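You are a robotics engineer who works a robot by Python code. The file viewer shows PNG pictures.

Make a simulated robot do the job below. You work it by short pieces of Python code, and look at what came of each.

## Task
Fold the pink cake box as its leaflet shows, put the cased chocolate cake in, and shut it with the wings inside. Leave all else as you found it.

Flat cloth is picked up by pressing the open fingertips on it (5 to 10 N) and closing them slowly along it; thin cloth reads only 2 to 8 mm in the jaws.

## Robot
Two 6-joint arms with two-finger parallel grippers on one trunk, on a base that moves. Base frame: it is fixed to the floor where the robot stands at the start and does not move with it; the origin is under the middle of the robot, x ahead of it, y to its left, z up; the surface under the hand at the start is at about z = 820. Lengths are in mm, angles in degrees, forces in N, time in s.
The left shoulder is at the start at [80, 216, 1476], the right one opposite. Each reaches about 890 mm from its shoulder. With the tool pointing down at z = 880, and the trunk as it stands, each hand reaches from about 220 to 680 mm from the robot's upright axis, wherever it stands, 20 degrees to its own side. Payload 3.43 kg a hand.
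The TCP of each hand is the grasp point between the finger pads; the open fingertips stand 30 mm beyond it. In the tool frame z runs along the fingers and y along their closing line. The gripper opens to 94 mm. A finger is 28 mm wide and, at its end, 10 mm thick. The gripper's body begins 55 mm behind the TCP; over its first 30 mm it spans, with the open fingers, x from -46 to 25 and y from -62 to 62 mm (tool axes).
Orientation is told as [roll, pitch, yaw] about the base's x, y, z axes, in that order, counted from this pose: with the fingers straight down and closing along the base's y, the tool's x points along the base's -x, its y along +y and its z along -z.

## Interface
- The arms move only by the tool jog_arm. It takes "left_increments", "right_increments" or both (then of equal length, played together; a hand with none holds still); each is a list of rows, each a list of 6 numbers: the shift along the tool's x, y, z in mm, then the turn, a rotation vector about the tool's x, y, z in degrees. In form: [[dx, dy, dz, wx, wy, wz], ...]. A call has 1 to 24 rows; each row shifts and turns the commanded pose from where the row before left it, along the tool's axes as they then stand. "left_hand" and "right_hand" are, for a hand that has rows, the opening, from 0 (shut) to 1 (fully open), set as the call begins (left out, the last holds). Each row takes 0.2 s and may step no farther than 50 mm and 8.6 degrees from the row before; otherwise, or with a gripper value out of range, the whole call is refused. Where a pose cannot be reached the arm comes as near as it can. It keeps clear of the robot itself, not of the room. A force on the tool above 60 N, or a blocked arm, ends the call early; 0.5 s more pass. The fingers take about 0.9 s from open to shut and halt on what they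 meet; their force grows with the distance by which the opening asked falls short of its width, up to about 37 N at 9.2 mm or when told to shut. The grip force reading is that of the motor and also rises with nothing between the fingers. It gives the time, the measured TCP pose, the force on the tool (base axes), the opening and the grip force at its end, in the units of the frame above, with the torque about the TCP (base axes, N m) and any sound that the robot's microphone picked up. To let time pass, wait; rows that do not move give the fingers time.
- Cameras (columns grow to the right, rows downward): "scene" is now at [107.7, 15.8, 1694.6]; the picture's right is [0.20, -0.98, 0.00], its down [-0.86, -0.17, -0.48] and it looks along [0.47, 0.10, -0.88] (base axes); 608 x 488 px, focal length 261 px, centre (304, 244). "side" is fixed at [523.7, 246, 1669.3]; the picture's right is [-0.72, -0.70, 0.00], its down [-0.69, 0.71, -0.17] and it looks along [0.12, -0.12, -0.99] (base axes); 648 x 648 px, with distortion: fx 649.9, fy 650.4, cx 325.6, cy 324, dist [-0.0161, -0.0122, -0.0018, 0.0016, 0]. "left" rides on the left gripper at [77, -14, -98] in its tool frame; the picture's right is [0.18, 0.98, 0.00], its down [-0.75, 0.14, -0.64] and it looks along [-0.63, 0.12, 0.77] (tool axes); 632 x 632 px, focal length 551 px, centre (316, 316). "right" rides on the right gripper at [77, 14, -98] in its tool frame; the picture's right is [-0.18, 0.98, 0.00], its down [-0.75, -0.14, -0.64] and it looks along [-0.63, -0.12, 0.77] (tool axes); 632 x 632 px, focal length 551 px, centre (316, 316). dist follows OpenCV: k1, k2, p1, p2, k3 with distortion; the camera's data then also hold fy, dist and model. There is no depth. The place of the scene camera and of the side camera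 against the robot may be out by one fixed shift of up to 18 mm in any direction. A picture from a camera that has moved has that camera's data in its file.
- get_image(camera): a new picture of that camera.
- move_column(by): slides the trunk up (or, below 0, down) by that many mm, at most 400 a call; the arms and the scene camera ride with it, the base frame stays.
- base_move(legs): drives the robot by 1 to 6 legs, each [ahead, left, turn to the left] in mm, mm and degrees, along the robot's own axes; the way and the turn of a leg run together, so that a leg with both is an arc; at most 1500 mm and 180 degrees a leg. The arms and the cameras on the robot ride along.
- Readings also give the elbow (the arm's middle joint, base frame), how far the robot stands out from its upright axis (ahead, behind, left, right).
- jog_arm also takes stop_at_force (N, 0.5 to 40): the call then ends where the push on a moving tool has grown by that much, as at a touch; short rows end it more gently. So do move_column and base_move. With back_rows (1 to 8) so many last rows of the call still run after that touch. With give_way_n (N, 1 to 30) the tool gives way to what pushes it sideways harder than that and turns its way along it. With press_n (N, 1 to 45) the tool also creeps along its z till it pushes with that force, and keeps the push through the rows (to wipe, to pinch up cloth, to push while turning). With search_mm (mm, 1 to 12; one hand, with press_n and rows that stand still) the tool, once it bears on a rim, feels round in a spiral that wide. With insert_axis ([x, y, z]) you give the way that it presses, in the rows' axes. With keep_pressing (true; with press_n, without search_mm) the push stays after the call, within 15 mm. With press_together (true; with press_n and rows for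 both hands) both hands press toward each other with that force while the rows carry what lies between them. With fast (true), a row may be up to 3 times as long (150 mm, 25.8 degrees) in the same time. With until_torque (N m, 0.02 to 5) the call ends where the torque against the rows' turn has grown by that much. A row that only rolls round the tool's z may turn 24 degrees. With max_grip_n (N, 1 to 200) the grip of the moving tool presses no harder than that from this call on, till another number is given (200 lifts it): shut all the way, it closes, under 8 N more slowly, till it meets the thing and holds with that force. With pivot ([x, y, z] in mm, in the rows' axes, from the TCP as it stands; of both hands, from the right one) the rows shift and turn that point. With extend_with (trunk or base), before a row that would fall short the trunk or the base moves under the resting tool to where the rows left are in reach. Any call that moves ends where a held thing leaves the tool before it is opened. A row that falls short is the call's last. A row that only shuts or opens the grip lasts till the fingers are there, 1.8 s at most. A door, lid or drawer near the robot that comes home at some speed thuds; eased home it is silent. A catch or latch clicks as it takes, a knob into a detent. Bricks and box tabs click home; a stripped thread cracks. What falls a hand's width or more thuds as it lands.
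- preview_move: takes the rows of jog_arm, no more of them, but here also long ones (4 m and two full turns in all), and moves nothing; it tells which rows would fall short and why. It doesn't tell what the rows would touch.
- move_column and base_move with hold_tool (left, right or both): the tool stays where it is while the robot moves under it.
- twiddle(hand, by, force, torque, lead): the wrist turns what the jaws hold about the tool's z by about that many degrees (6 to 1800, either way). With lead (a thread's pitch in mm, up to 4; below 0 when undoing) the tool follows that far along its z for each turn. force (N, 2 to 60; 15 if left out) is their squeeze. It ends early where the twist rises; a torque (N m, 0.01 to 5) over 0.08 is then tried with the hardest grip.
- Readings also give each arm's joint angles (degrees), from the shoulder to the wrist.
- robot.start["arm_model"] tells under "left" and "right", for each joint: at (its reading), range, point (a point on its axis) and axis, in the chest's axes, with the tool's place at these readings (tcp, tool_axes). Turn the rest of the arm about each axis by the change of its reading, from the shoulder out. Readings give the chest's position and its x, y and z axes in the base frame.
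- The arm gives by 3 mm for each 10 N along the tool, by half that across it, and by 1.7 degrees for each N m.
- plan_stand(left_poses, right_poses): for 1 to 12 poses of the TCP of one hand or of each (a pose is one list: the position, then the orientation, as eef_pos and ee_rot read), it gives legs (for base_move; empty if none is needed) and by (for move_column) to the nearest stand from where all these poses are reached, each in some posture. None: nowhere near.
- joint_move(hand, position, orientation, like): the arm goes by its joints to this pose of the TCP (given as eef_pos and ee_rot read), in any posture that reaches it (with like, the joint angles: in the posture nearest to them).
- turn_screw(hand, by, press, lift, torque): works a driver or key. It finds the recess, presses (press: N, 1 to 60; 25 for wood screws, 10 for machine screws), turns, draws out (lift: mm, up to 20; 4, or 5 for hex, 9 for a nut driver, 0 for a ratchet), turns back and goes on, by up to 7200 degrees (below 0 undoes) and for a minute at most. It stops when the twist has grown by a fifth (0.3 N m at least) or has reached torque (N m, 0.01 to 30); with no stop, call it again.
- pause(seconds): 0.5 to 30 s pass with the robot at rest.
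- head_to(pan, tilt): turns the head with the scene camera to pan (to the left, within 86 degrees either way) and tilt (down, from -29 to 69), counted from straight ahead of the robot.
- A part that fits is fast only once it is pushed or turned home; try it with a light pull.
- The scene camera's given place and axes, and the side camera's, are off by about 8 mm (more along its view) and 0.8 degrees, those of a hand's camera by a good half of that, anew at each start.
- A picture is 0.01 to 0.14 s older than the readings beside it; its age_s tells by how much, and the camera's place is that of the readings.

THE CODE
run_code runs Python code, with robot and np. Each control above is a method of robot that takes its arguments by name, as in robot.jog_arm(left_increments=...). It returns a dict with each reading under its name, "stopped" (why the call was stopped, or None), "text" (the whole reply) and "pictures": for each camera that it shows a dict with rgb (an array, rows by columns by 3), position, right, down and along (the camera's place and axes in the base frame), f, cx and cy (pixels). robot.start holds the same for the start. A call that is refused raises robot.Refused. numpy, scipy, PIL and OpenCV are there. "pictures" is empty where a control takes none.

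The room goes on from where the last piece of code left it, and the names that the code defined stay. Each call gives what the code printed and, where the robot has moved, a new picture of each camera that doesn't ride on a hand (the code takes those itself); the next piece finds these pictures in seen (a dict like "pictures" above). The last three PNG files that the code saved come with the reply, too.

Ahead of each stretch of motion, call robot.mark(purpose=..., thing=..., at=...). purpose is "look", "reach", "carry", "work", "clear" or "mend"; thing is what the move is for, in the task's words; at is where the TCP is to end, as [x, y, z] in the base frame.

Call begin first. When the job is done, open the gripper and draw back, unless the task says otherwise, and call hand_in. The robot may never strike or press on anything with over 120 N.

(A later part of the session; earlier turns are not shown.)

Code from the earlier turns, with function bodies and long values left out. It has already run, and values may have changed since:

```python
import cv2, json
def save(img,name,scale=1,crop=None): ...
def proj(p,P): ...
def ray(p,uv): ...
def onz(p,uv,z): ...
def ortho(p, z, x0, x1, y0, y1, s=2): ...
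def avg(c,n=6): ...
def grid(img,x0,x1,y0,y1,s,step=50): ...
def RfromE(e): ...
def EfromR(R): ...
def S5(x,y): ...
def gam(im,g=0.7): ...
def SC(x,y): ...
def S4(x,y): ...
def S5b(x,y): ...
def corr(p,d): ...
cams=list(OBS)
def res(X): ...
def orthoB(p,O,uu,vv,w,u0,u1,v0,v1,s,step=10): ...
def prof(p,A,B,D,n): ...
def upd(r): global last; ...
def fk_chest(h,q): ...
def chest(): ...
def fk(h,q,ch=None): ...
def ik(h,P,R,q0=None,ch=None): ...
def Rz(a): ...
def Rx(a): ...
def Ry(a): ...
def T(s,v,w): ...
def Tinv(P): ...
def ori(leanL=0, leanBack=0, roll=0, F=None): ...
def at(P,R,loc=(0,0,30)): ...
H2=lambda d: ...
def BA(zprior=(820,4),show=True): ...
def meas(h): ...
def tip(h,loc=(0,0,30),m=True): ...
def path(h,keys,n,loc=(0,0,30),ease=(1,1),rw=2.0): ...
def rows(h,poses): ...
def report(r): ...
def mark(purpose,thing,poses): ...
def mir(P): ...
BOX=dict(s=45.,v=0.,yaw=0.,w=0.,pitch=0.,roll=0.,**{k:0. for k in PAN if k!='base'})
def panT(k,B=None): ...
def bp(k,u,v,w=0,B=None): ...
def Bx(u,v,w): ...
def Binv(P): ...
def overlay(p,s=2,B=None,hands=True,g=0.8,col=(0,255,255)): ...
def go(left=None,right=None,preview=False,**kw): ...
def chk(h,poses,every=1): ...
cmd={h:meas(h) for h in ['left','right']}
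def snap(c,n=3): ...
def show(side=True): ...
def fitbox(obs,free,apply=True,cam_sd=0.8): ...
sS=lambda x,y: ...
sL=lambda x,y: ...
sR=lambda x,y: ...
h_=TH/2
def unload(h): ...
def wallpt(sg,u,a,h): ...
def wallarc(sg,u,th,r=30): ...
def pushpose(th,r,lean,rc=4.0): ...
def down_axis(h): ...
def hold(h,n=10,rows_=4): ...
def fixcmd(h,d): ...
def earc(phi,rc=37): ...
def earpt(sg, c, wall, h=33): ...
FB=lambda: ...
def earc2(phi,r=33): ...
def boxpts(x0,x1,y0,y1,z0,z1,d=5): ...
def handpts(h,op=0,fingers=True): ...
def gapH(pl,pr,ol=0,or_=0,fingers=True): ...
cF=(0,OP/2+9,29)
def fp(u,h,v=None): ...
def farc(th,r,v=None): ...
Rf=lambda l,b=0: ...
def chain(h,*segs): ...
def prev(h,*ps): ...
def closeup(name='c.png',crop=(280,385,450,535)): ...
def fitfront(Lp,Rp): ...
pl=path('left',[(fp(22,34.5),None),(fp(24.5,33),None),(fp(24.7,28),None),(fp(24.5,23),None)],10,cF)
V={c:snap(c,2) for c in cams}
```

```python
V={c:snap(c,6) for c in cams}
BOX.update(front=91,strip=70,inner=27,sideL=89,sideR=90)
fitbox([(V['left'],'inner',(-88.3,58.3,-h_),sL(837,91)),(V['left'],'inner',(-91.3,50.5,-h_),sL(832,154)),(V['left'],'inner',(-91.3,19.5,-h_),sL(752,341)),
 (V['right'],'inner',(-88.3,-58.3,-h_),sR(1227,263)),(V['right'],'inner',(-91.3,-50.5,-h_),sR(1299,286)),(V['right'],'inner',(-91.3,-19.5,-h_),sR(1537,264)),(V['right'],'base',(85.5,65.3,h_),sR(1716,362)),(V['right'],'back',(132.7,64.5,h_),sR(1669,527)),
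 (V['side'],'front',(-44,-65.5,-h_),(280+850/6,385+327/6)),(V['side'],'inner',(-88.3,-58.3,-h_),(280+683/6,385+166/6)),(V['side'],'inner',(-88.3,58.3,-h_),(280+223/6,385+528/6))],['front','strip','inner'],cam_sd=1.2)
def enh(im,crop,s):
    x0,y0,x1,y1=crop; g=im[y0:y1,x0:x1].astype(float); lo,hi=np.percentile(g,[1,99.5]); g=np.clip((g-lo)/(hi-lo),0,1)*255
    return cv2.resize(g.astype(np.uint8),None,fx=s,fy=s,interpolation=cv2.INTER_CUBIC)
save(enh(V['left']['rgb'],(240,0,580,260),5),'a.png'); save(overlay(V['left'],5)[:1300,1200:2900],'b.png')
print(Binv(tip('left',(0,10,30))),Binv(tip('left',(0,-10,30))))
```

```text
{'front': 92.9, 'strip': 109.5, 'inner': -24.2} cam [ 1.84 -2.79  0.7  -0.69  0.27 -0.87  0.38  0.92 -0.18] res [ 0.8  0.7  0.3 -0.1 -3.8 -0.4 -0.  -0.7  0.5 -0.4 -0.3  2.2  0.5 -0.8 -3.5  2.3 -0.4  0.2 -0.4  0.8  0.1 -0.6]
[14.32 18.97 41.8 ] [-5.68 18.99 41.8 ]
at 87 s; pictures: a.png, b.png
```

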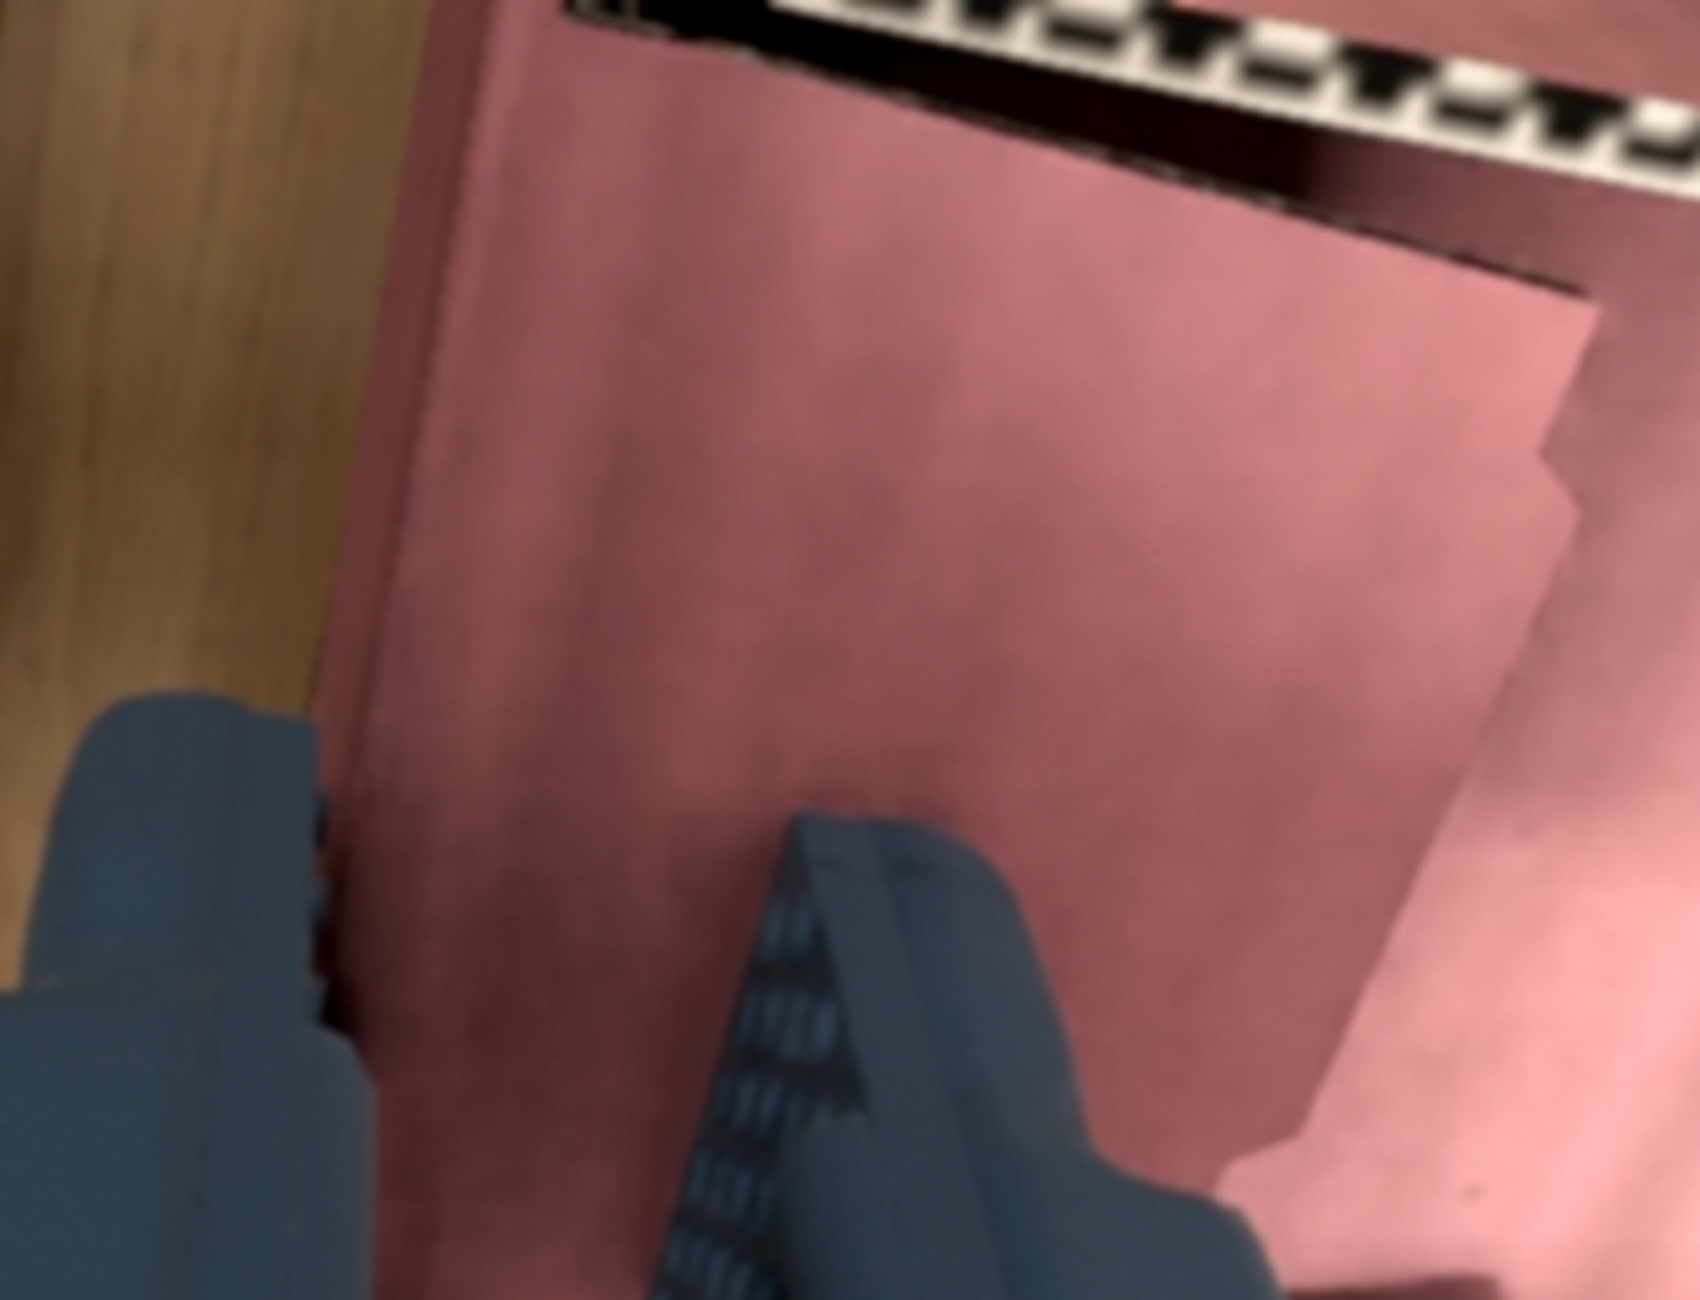

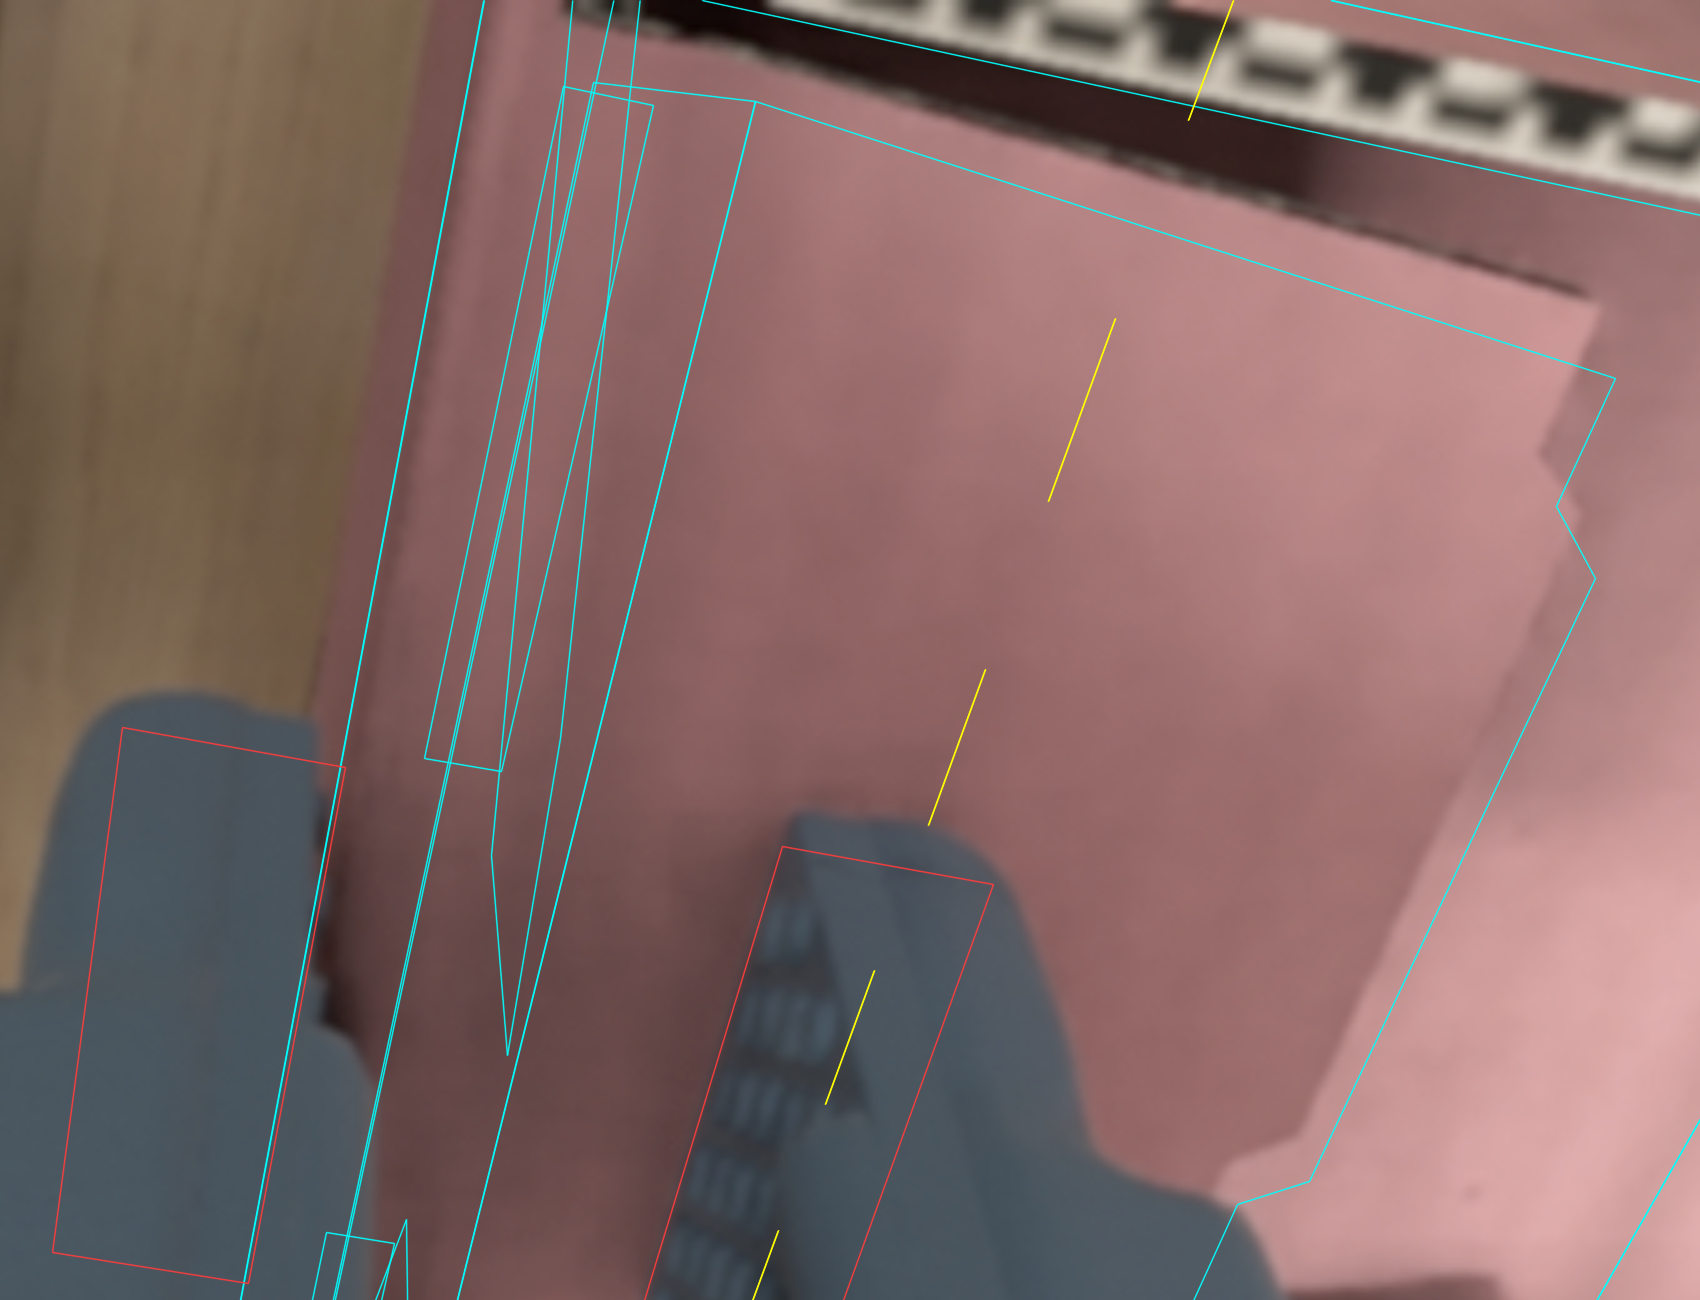

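```python
BOX.update(front=92,strip=90,inner=4)
cmd['left']=(unload('left')[0],Rf(0))
print(Binv(tip('left',m=False)))
OP=32
pl=path('left',[(fp(4.3,39),None),(fp(4.3,33),None),(fp(3.3,22),None)],12)
mark('work','inner wall of the box',pl)
r=go(pl+[pl[-1]]*2,left_hand=OP/94,stop_at_force=16)
BOX.update(front=90,strip=90,inner=45)
V={c:snap(c,2) for c in cams}; show(False); closeup()
```

```text
[ 4.34 18.92 40.54]
t 91.3 stopped: None
  left tip [-27.03  23.02  23.76] err [2.56 1.54 0.81] F [ 1.34 -0.67  5.2 ] M [-0.05 -0.14  0.02] open 32.3 0.8
  right tip [ 38.91 -15.86   4.91] err [ 2.06 -0.85  2.68] F [-1.15 -0.92 14.8 ] M [0.1  0.05 0.  ] open 0.1 28.8
  > left_mean force: [1.64, -0.68, 4.95]
  > right_mean force: [-0.58, 0.27, 14.56]
  > right_still pressing with: 14
  > left joints allow a turn about the tool's z of: [110.0, -220.0]
  > trunk travel left (down, up): [-807.0, 33.0]
at 91 s; pictures: scene, side, a.png, c.png
```

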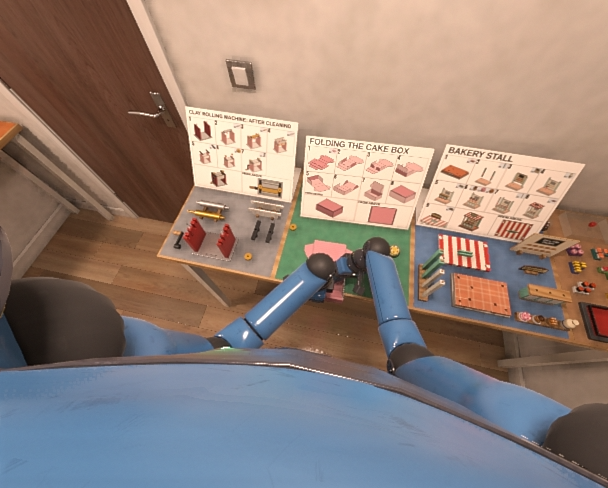

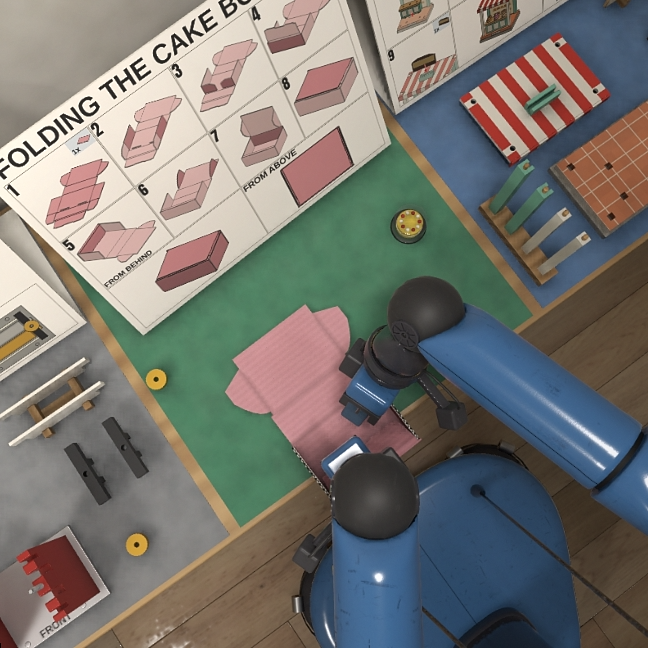

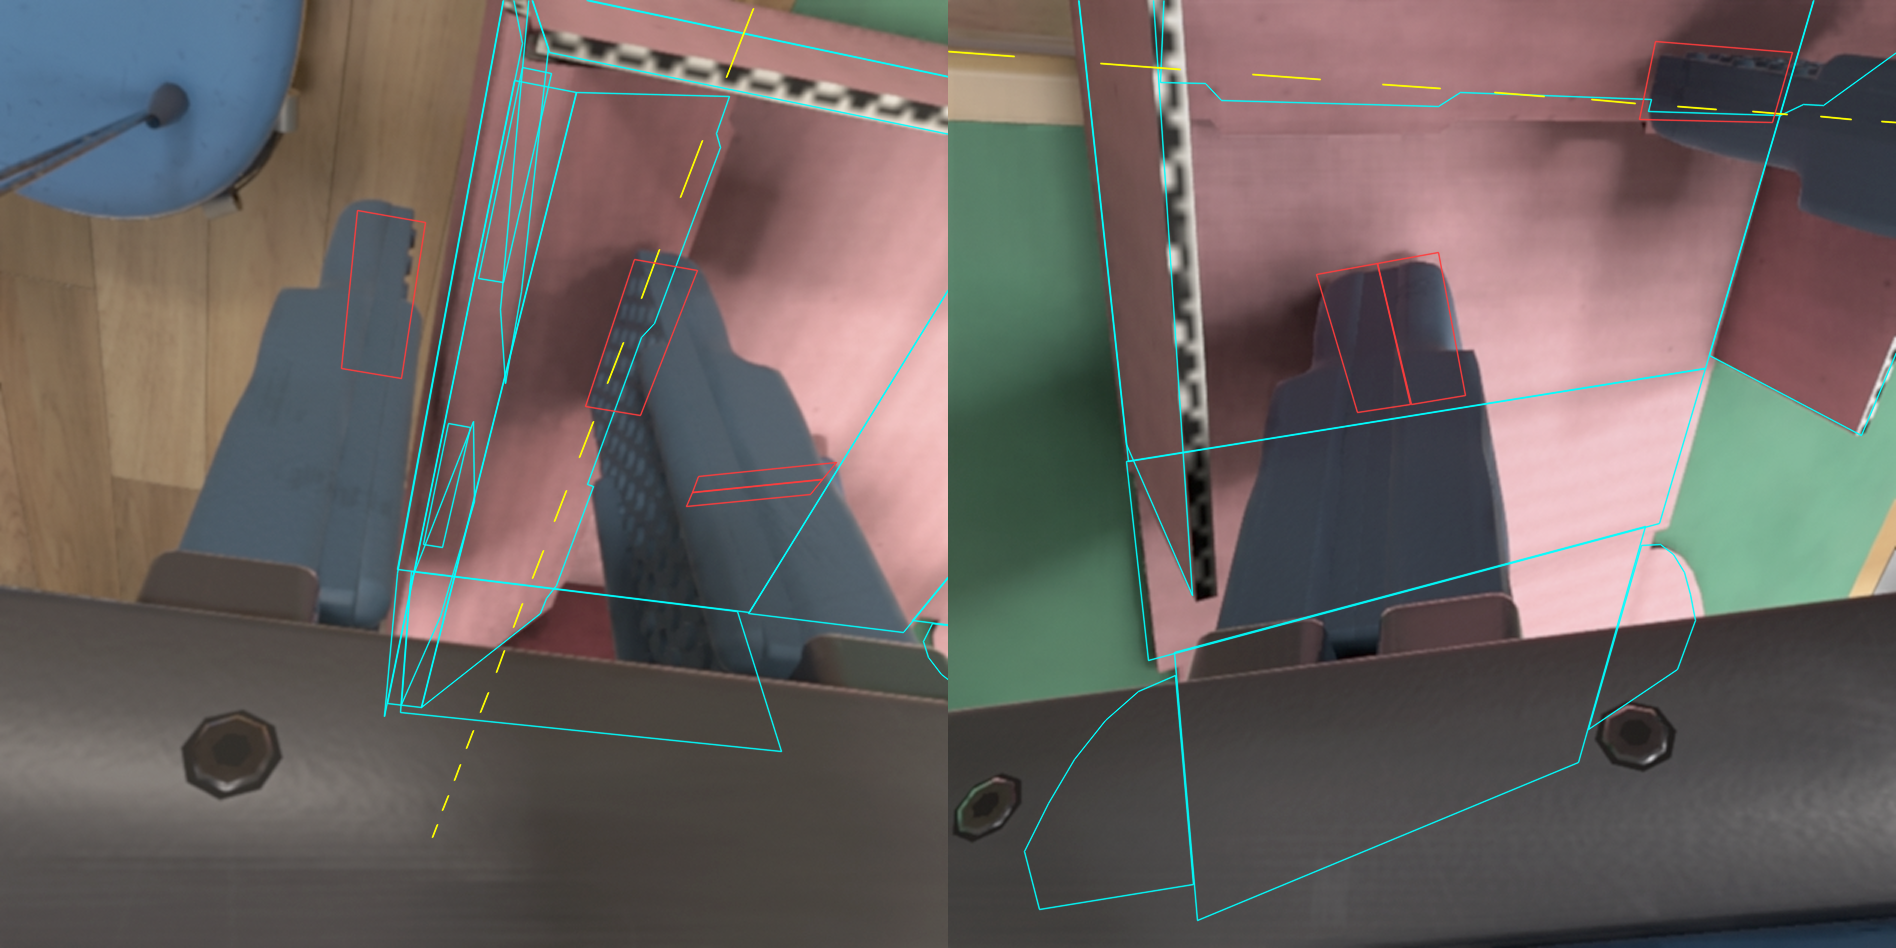

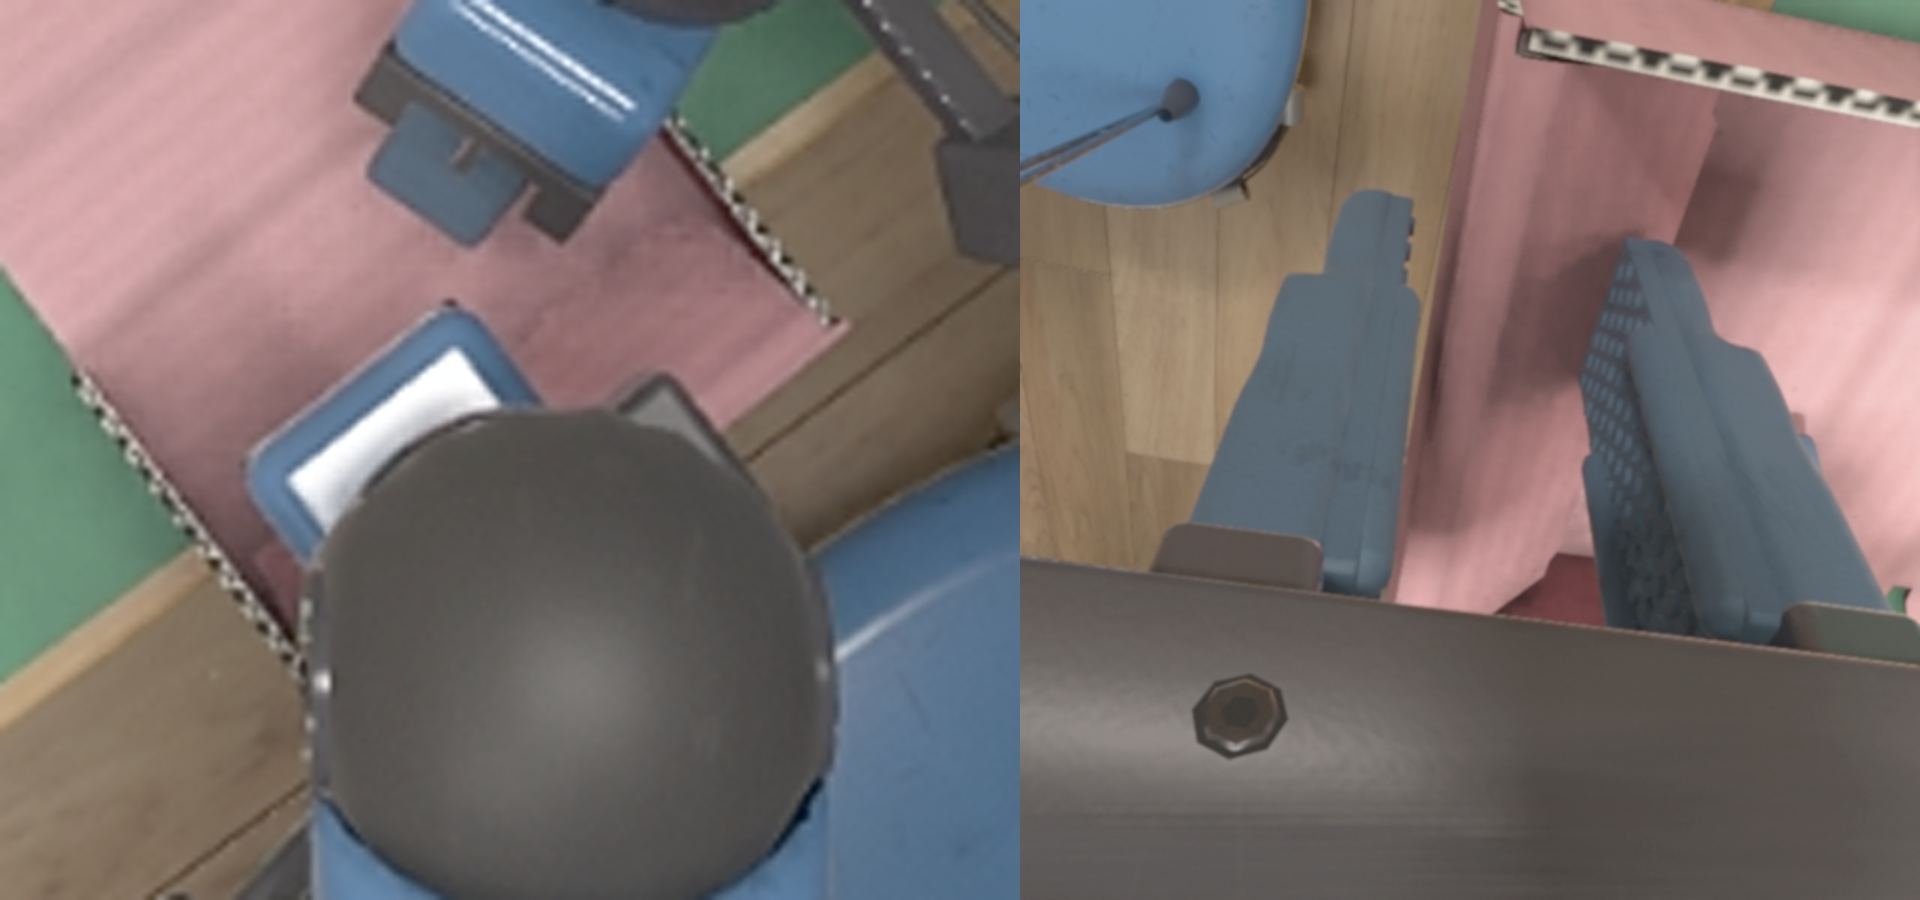

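```python
fixcmd('left',(1.8,1.5,-1.0))
pl=path('left',[(fp(3.6,12),None)],6)
mark('work','inner wall of the box',pl)
r=go(pl,left_hand=22/94,stop_at_force=14)
if not r['stopped']:
    pl=path('left',[(fp(0.6,9),None)],3)
    r=go(pl+[pl[-1]]*3,left_hand=12/94)
BOX.update(front=90,strip=85,inner=92)
V={c:snap(c,2) for c in cams}; show(False); closeup()
```

```text
t 93.2 stopped: None
  left tip [-28.13  21.61  17.26] err [1.17 0.12 4.31] F [4.38 0.49 6.5 ] M [ 0.01 -0.18  0.03] open 22.3 2.2
  right tip [ 38.26 -15.29   5.38] err [ 1.41 -0.27  3.15] F [-1.18 -0.22 14.9 ] M [0.07 0.07 0.04] open 0.1 28.3
  > right_still pressing with: 14
  > left joints allow a turn about the tool's z of: [110.0, -220.0]
  > trunk travel left (down, up): [-807.0, 33.0]
t 94.6 stopped: None
  left tip [-28.81  20.95  15.7 ] err [ 3.48 -0.46  5.75] F [ 4.53 -0.29 11.  ] M [ 0.07 -0.65  0.24] open 18.7 21.8
  right tip [ 38.23 -15.27   5.38] err [ 1.38 -0.26  3.15] F [-0.25 -0.86 14.6 ] M [ 0.08  0.05 -0.03] open 0.1 29.1
  > left_mean force: [4.34, -0.09, 10.27]
  > right_mean force: [-0.76, 0.01, 14.53]
  > right_still pressing with: 14
  > left joints allow a turn about the tool's z of: [110.0, -220.0]
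  > trunk travel left (down, up): [-807.0, 33.0]
at 95 s; pictures: scene, side, a.png, c.png
```

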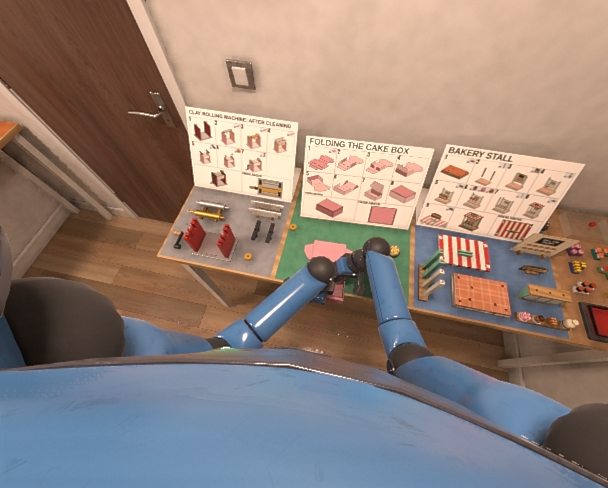

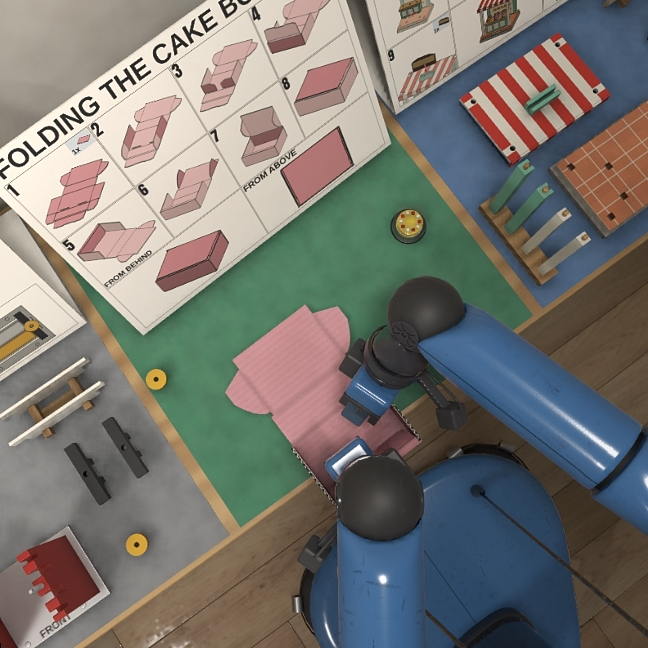

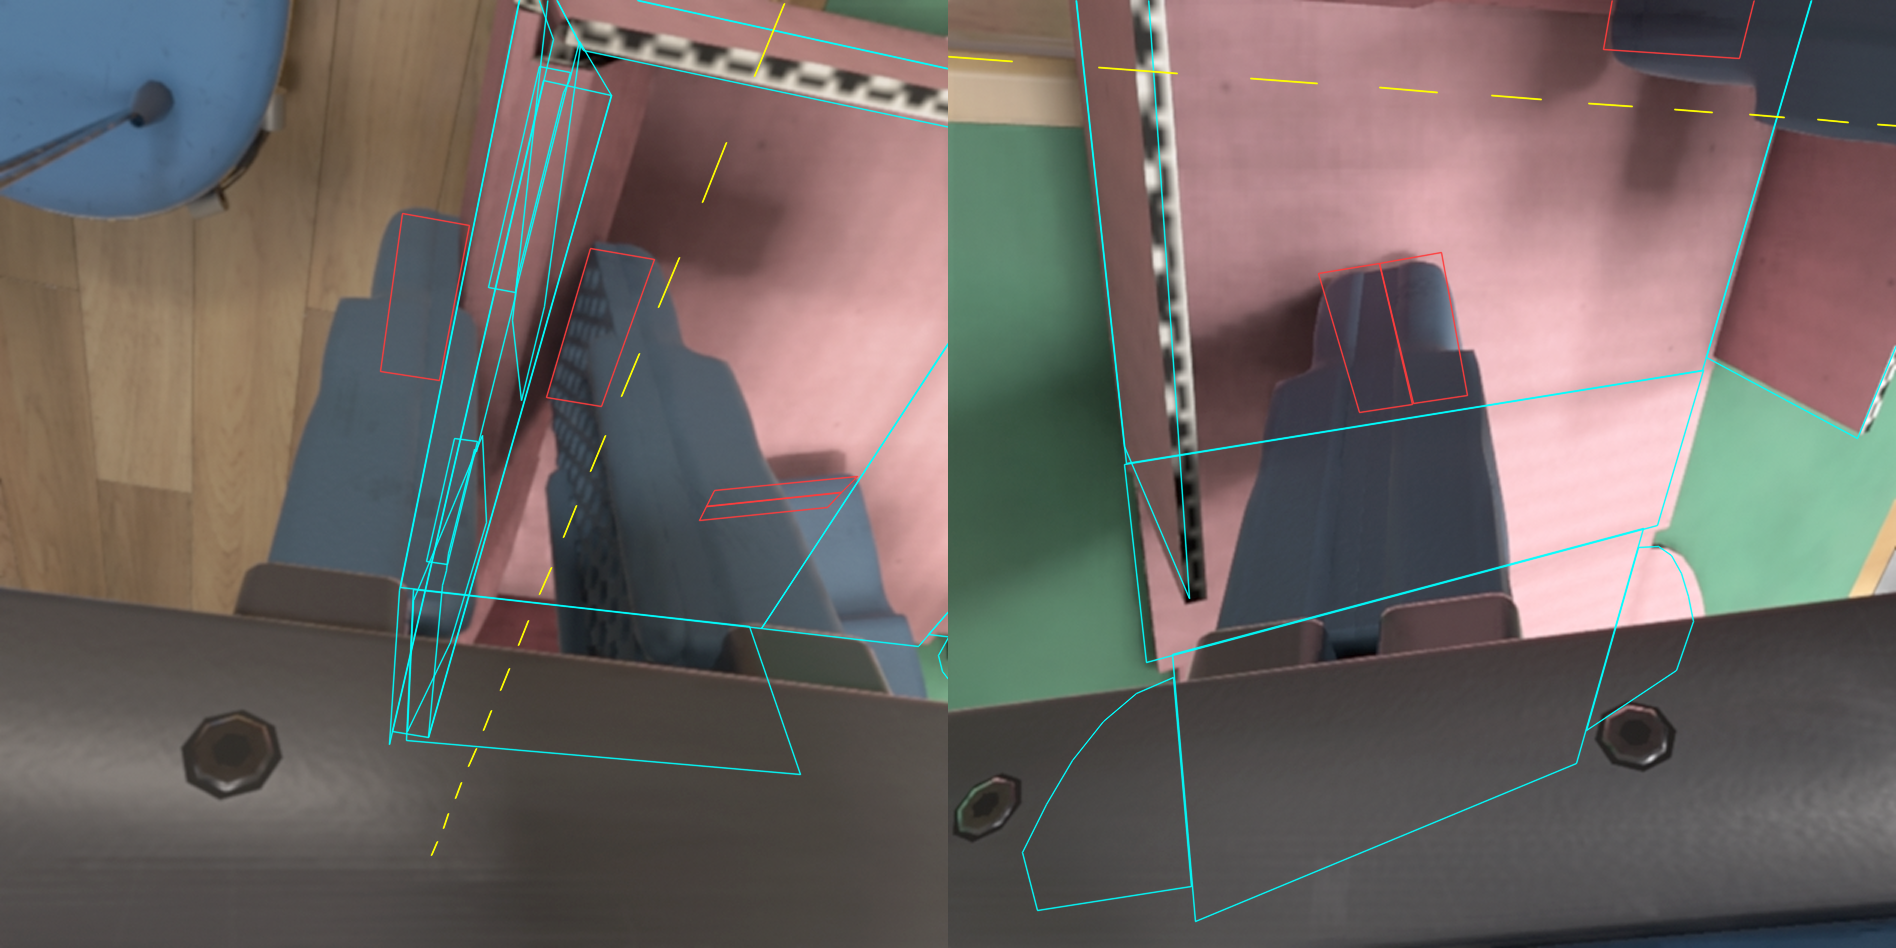

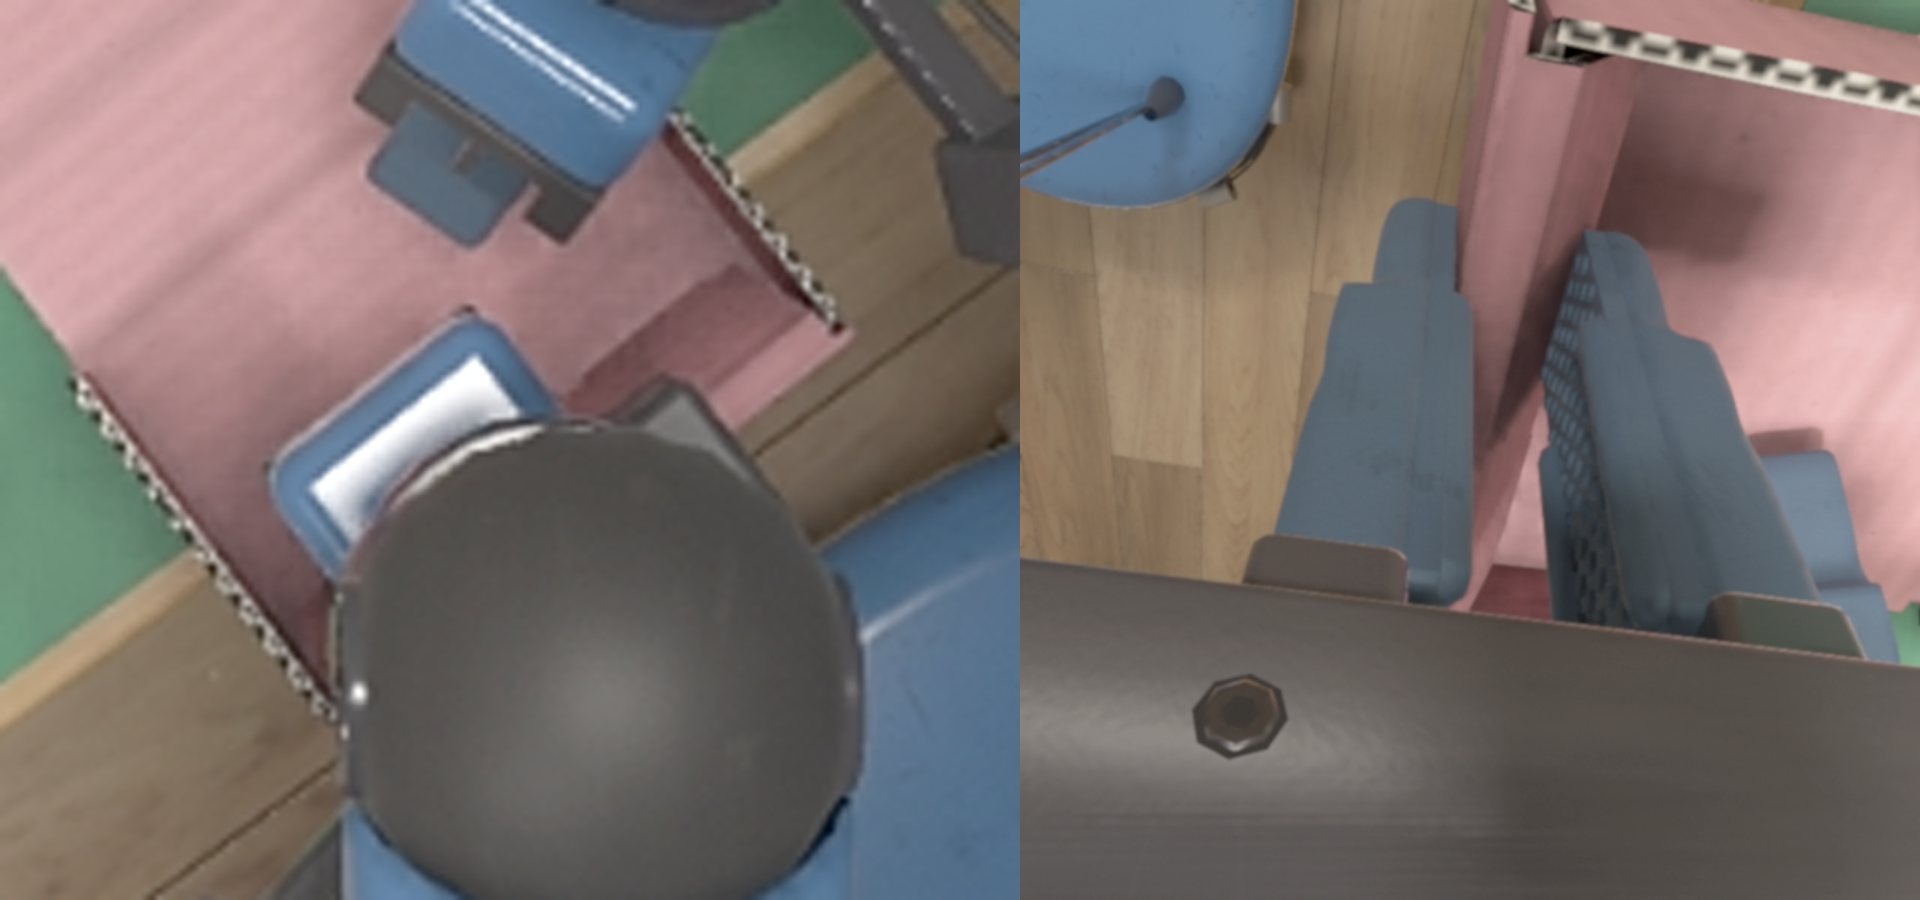

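```python
pl=path('left',[(fp(-0.5,18.5),None)],7)
mark('work','inner wall of the box',pl)
r=go(pl+[pl[-1]]*3)
V={c:snap(c,2) for c in cams}; show(False); closeup()
```

```text
t 96.7 stopped: None
  left tip [-31.17  21.29  20.04] err [ 2.22 -0.09  0.59] F [ 5.7  -1.71 -3.3 ] M [-0.11 -0.23  0.09] open 14.2 10.8
  right tip [ 38.23 -15.06   6.11] err [ 1.38 -0.05  3.88] F [-2.75  0.01 14.1 ] M [0.06 0.13 0.04] open 0.1 28.4
  > left_mean force: [5.06, -3.69, -3.55]
  > right_mean force: [-1.91, 1.25, 14.49]
  > right_still pressing with: 14
  > left joints allow a turn about the tool's z of: [110.0, -220.0]
  > trunk travel left (down, up): [-807.0, 33.0]
at 97 s; pictures: scene, side, a.png, c.png
```

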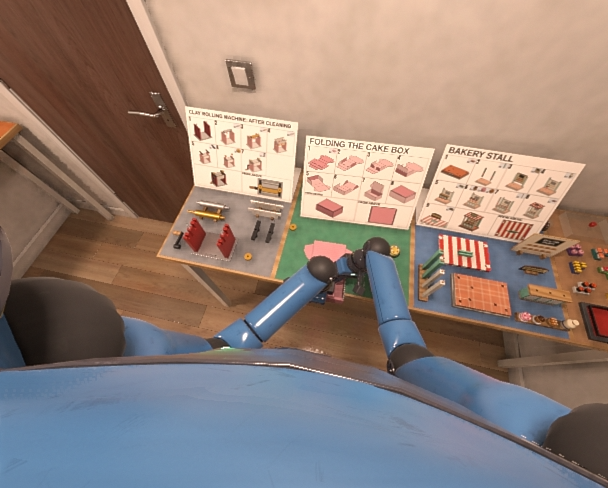

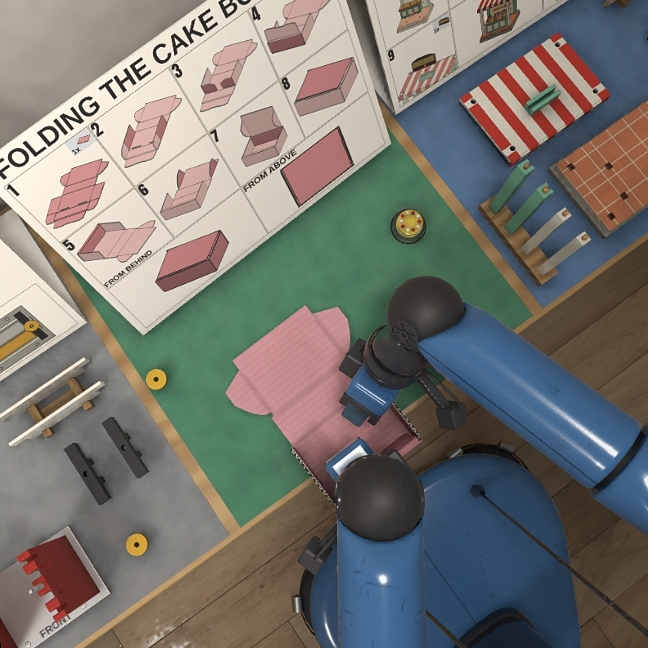

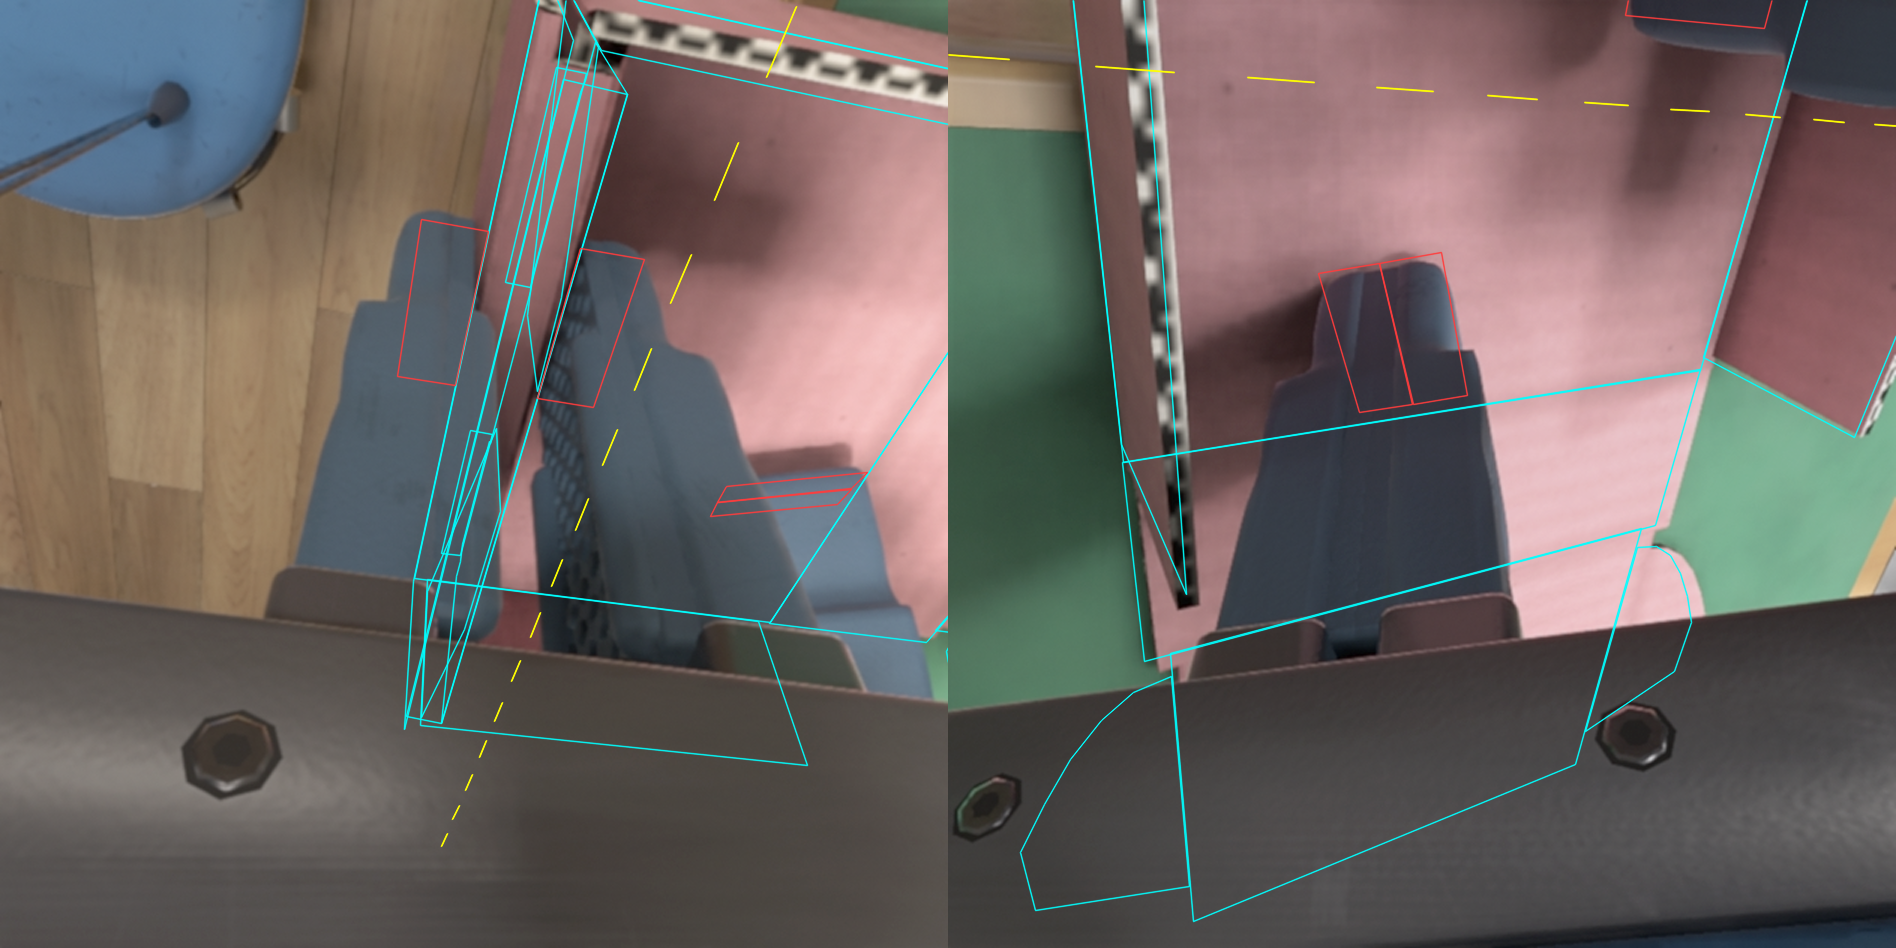

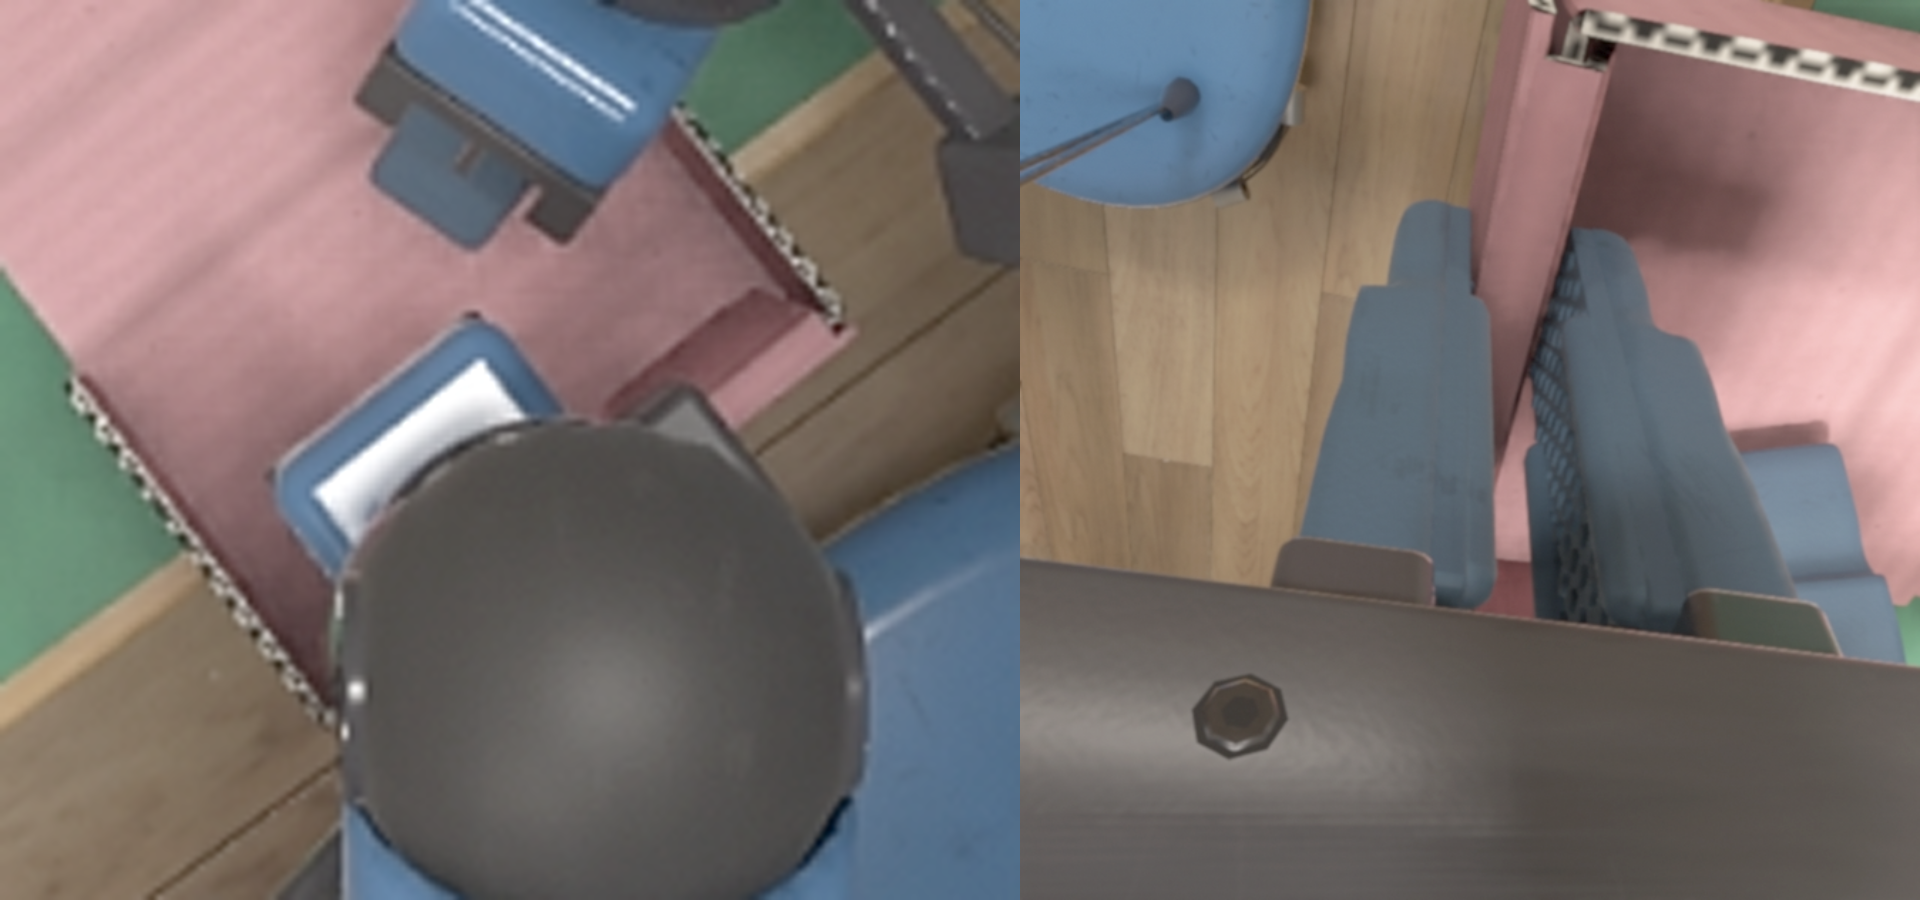

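```python
pl=path('left',[(fp(-1.0,18.5),None)],2)
r=go(pl+[pl[-1]]*3,left_hand=7.5/94)
V={c:snap(c,2) for c in cams}; closeup('b.png')
pl=path('left',[(fp(-0.8,10),None)],7)
mark('work','tabs of the inner wall',pl)
r=go(pl+[pl[-1]]*2)
V={c:snap(c,2) for c in cams}; show(False); closeup()
```

```text
t 98.3 stopped: None
  left tip [-32.46  20.94  19.06] err [ 1.43 -0.42 -0.39] F [ 4.54 -1.51 -3.2 ] M [-0.16 -0.22  0.15] open 9.8 11.7
  right tip [ 37.89 -14.73   5.78] err [1.04 0.28 3.55] F [-1.22  2.22 15.  ] M [0.13 0.13 0.01] open 0.1 28.4
  > left_mean force: [3.97, -2.29, -2.33]
  > right_mean force: [-1.66, 1.57, 14.44]
  > right_still pressing with: 14
  > left joints allow a turn about the tool's z of: [120.0, -220.0]
  > trunk travel left (down, up): [-807.0, 33.0]
t 100.2 stopped: None
  left tip [-34.35  21.43  15.86] err [-0.65  0.07  4.91] F [ 1.86 -0.17 12.6 ] M [ 0.04 -0.15  0.1 ] open 9.3 11.1
  right tip [ 37.55 -14.48   4.71] err [0.7  0.53 2.48] F [-1.42  0.55 14.4 ] M [0.07 0.05 0.01] open 0.1 27.9
  > left_mean force: [1.23, 0.44, 12.95]
  > right_mean force: [-1.6, -0.23, 14.03]
  > right_still pressing with: 14
  > left joints allow a turn about the tool's z of: [120.0, -220.0]
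  > trunk travel left (down, up): [-807.0, 33.0]
at 100 s; pictures: scene, side, b.png, a.png, c.png
```

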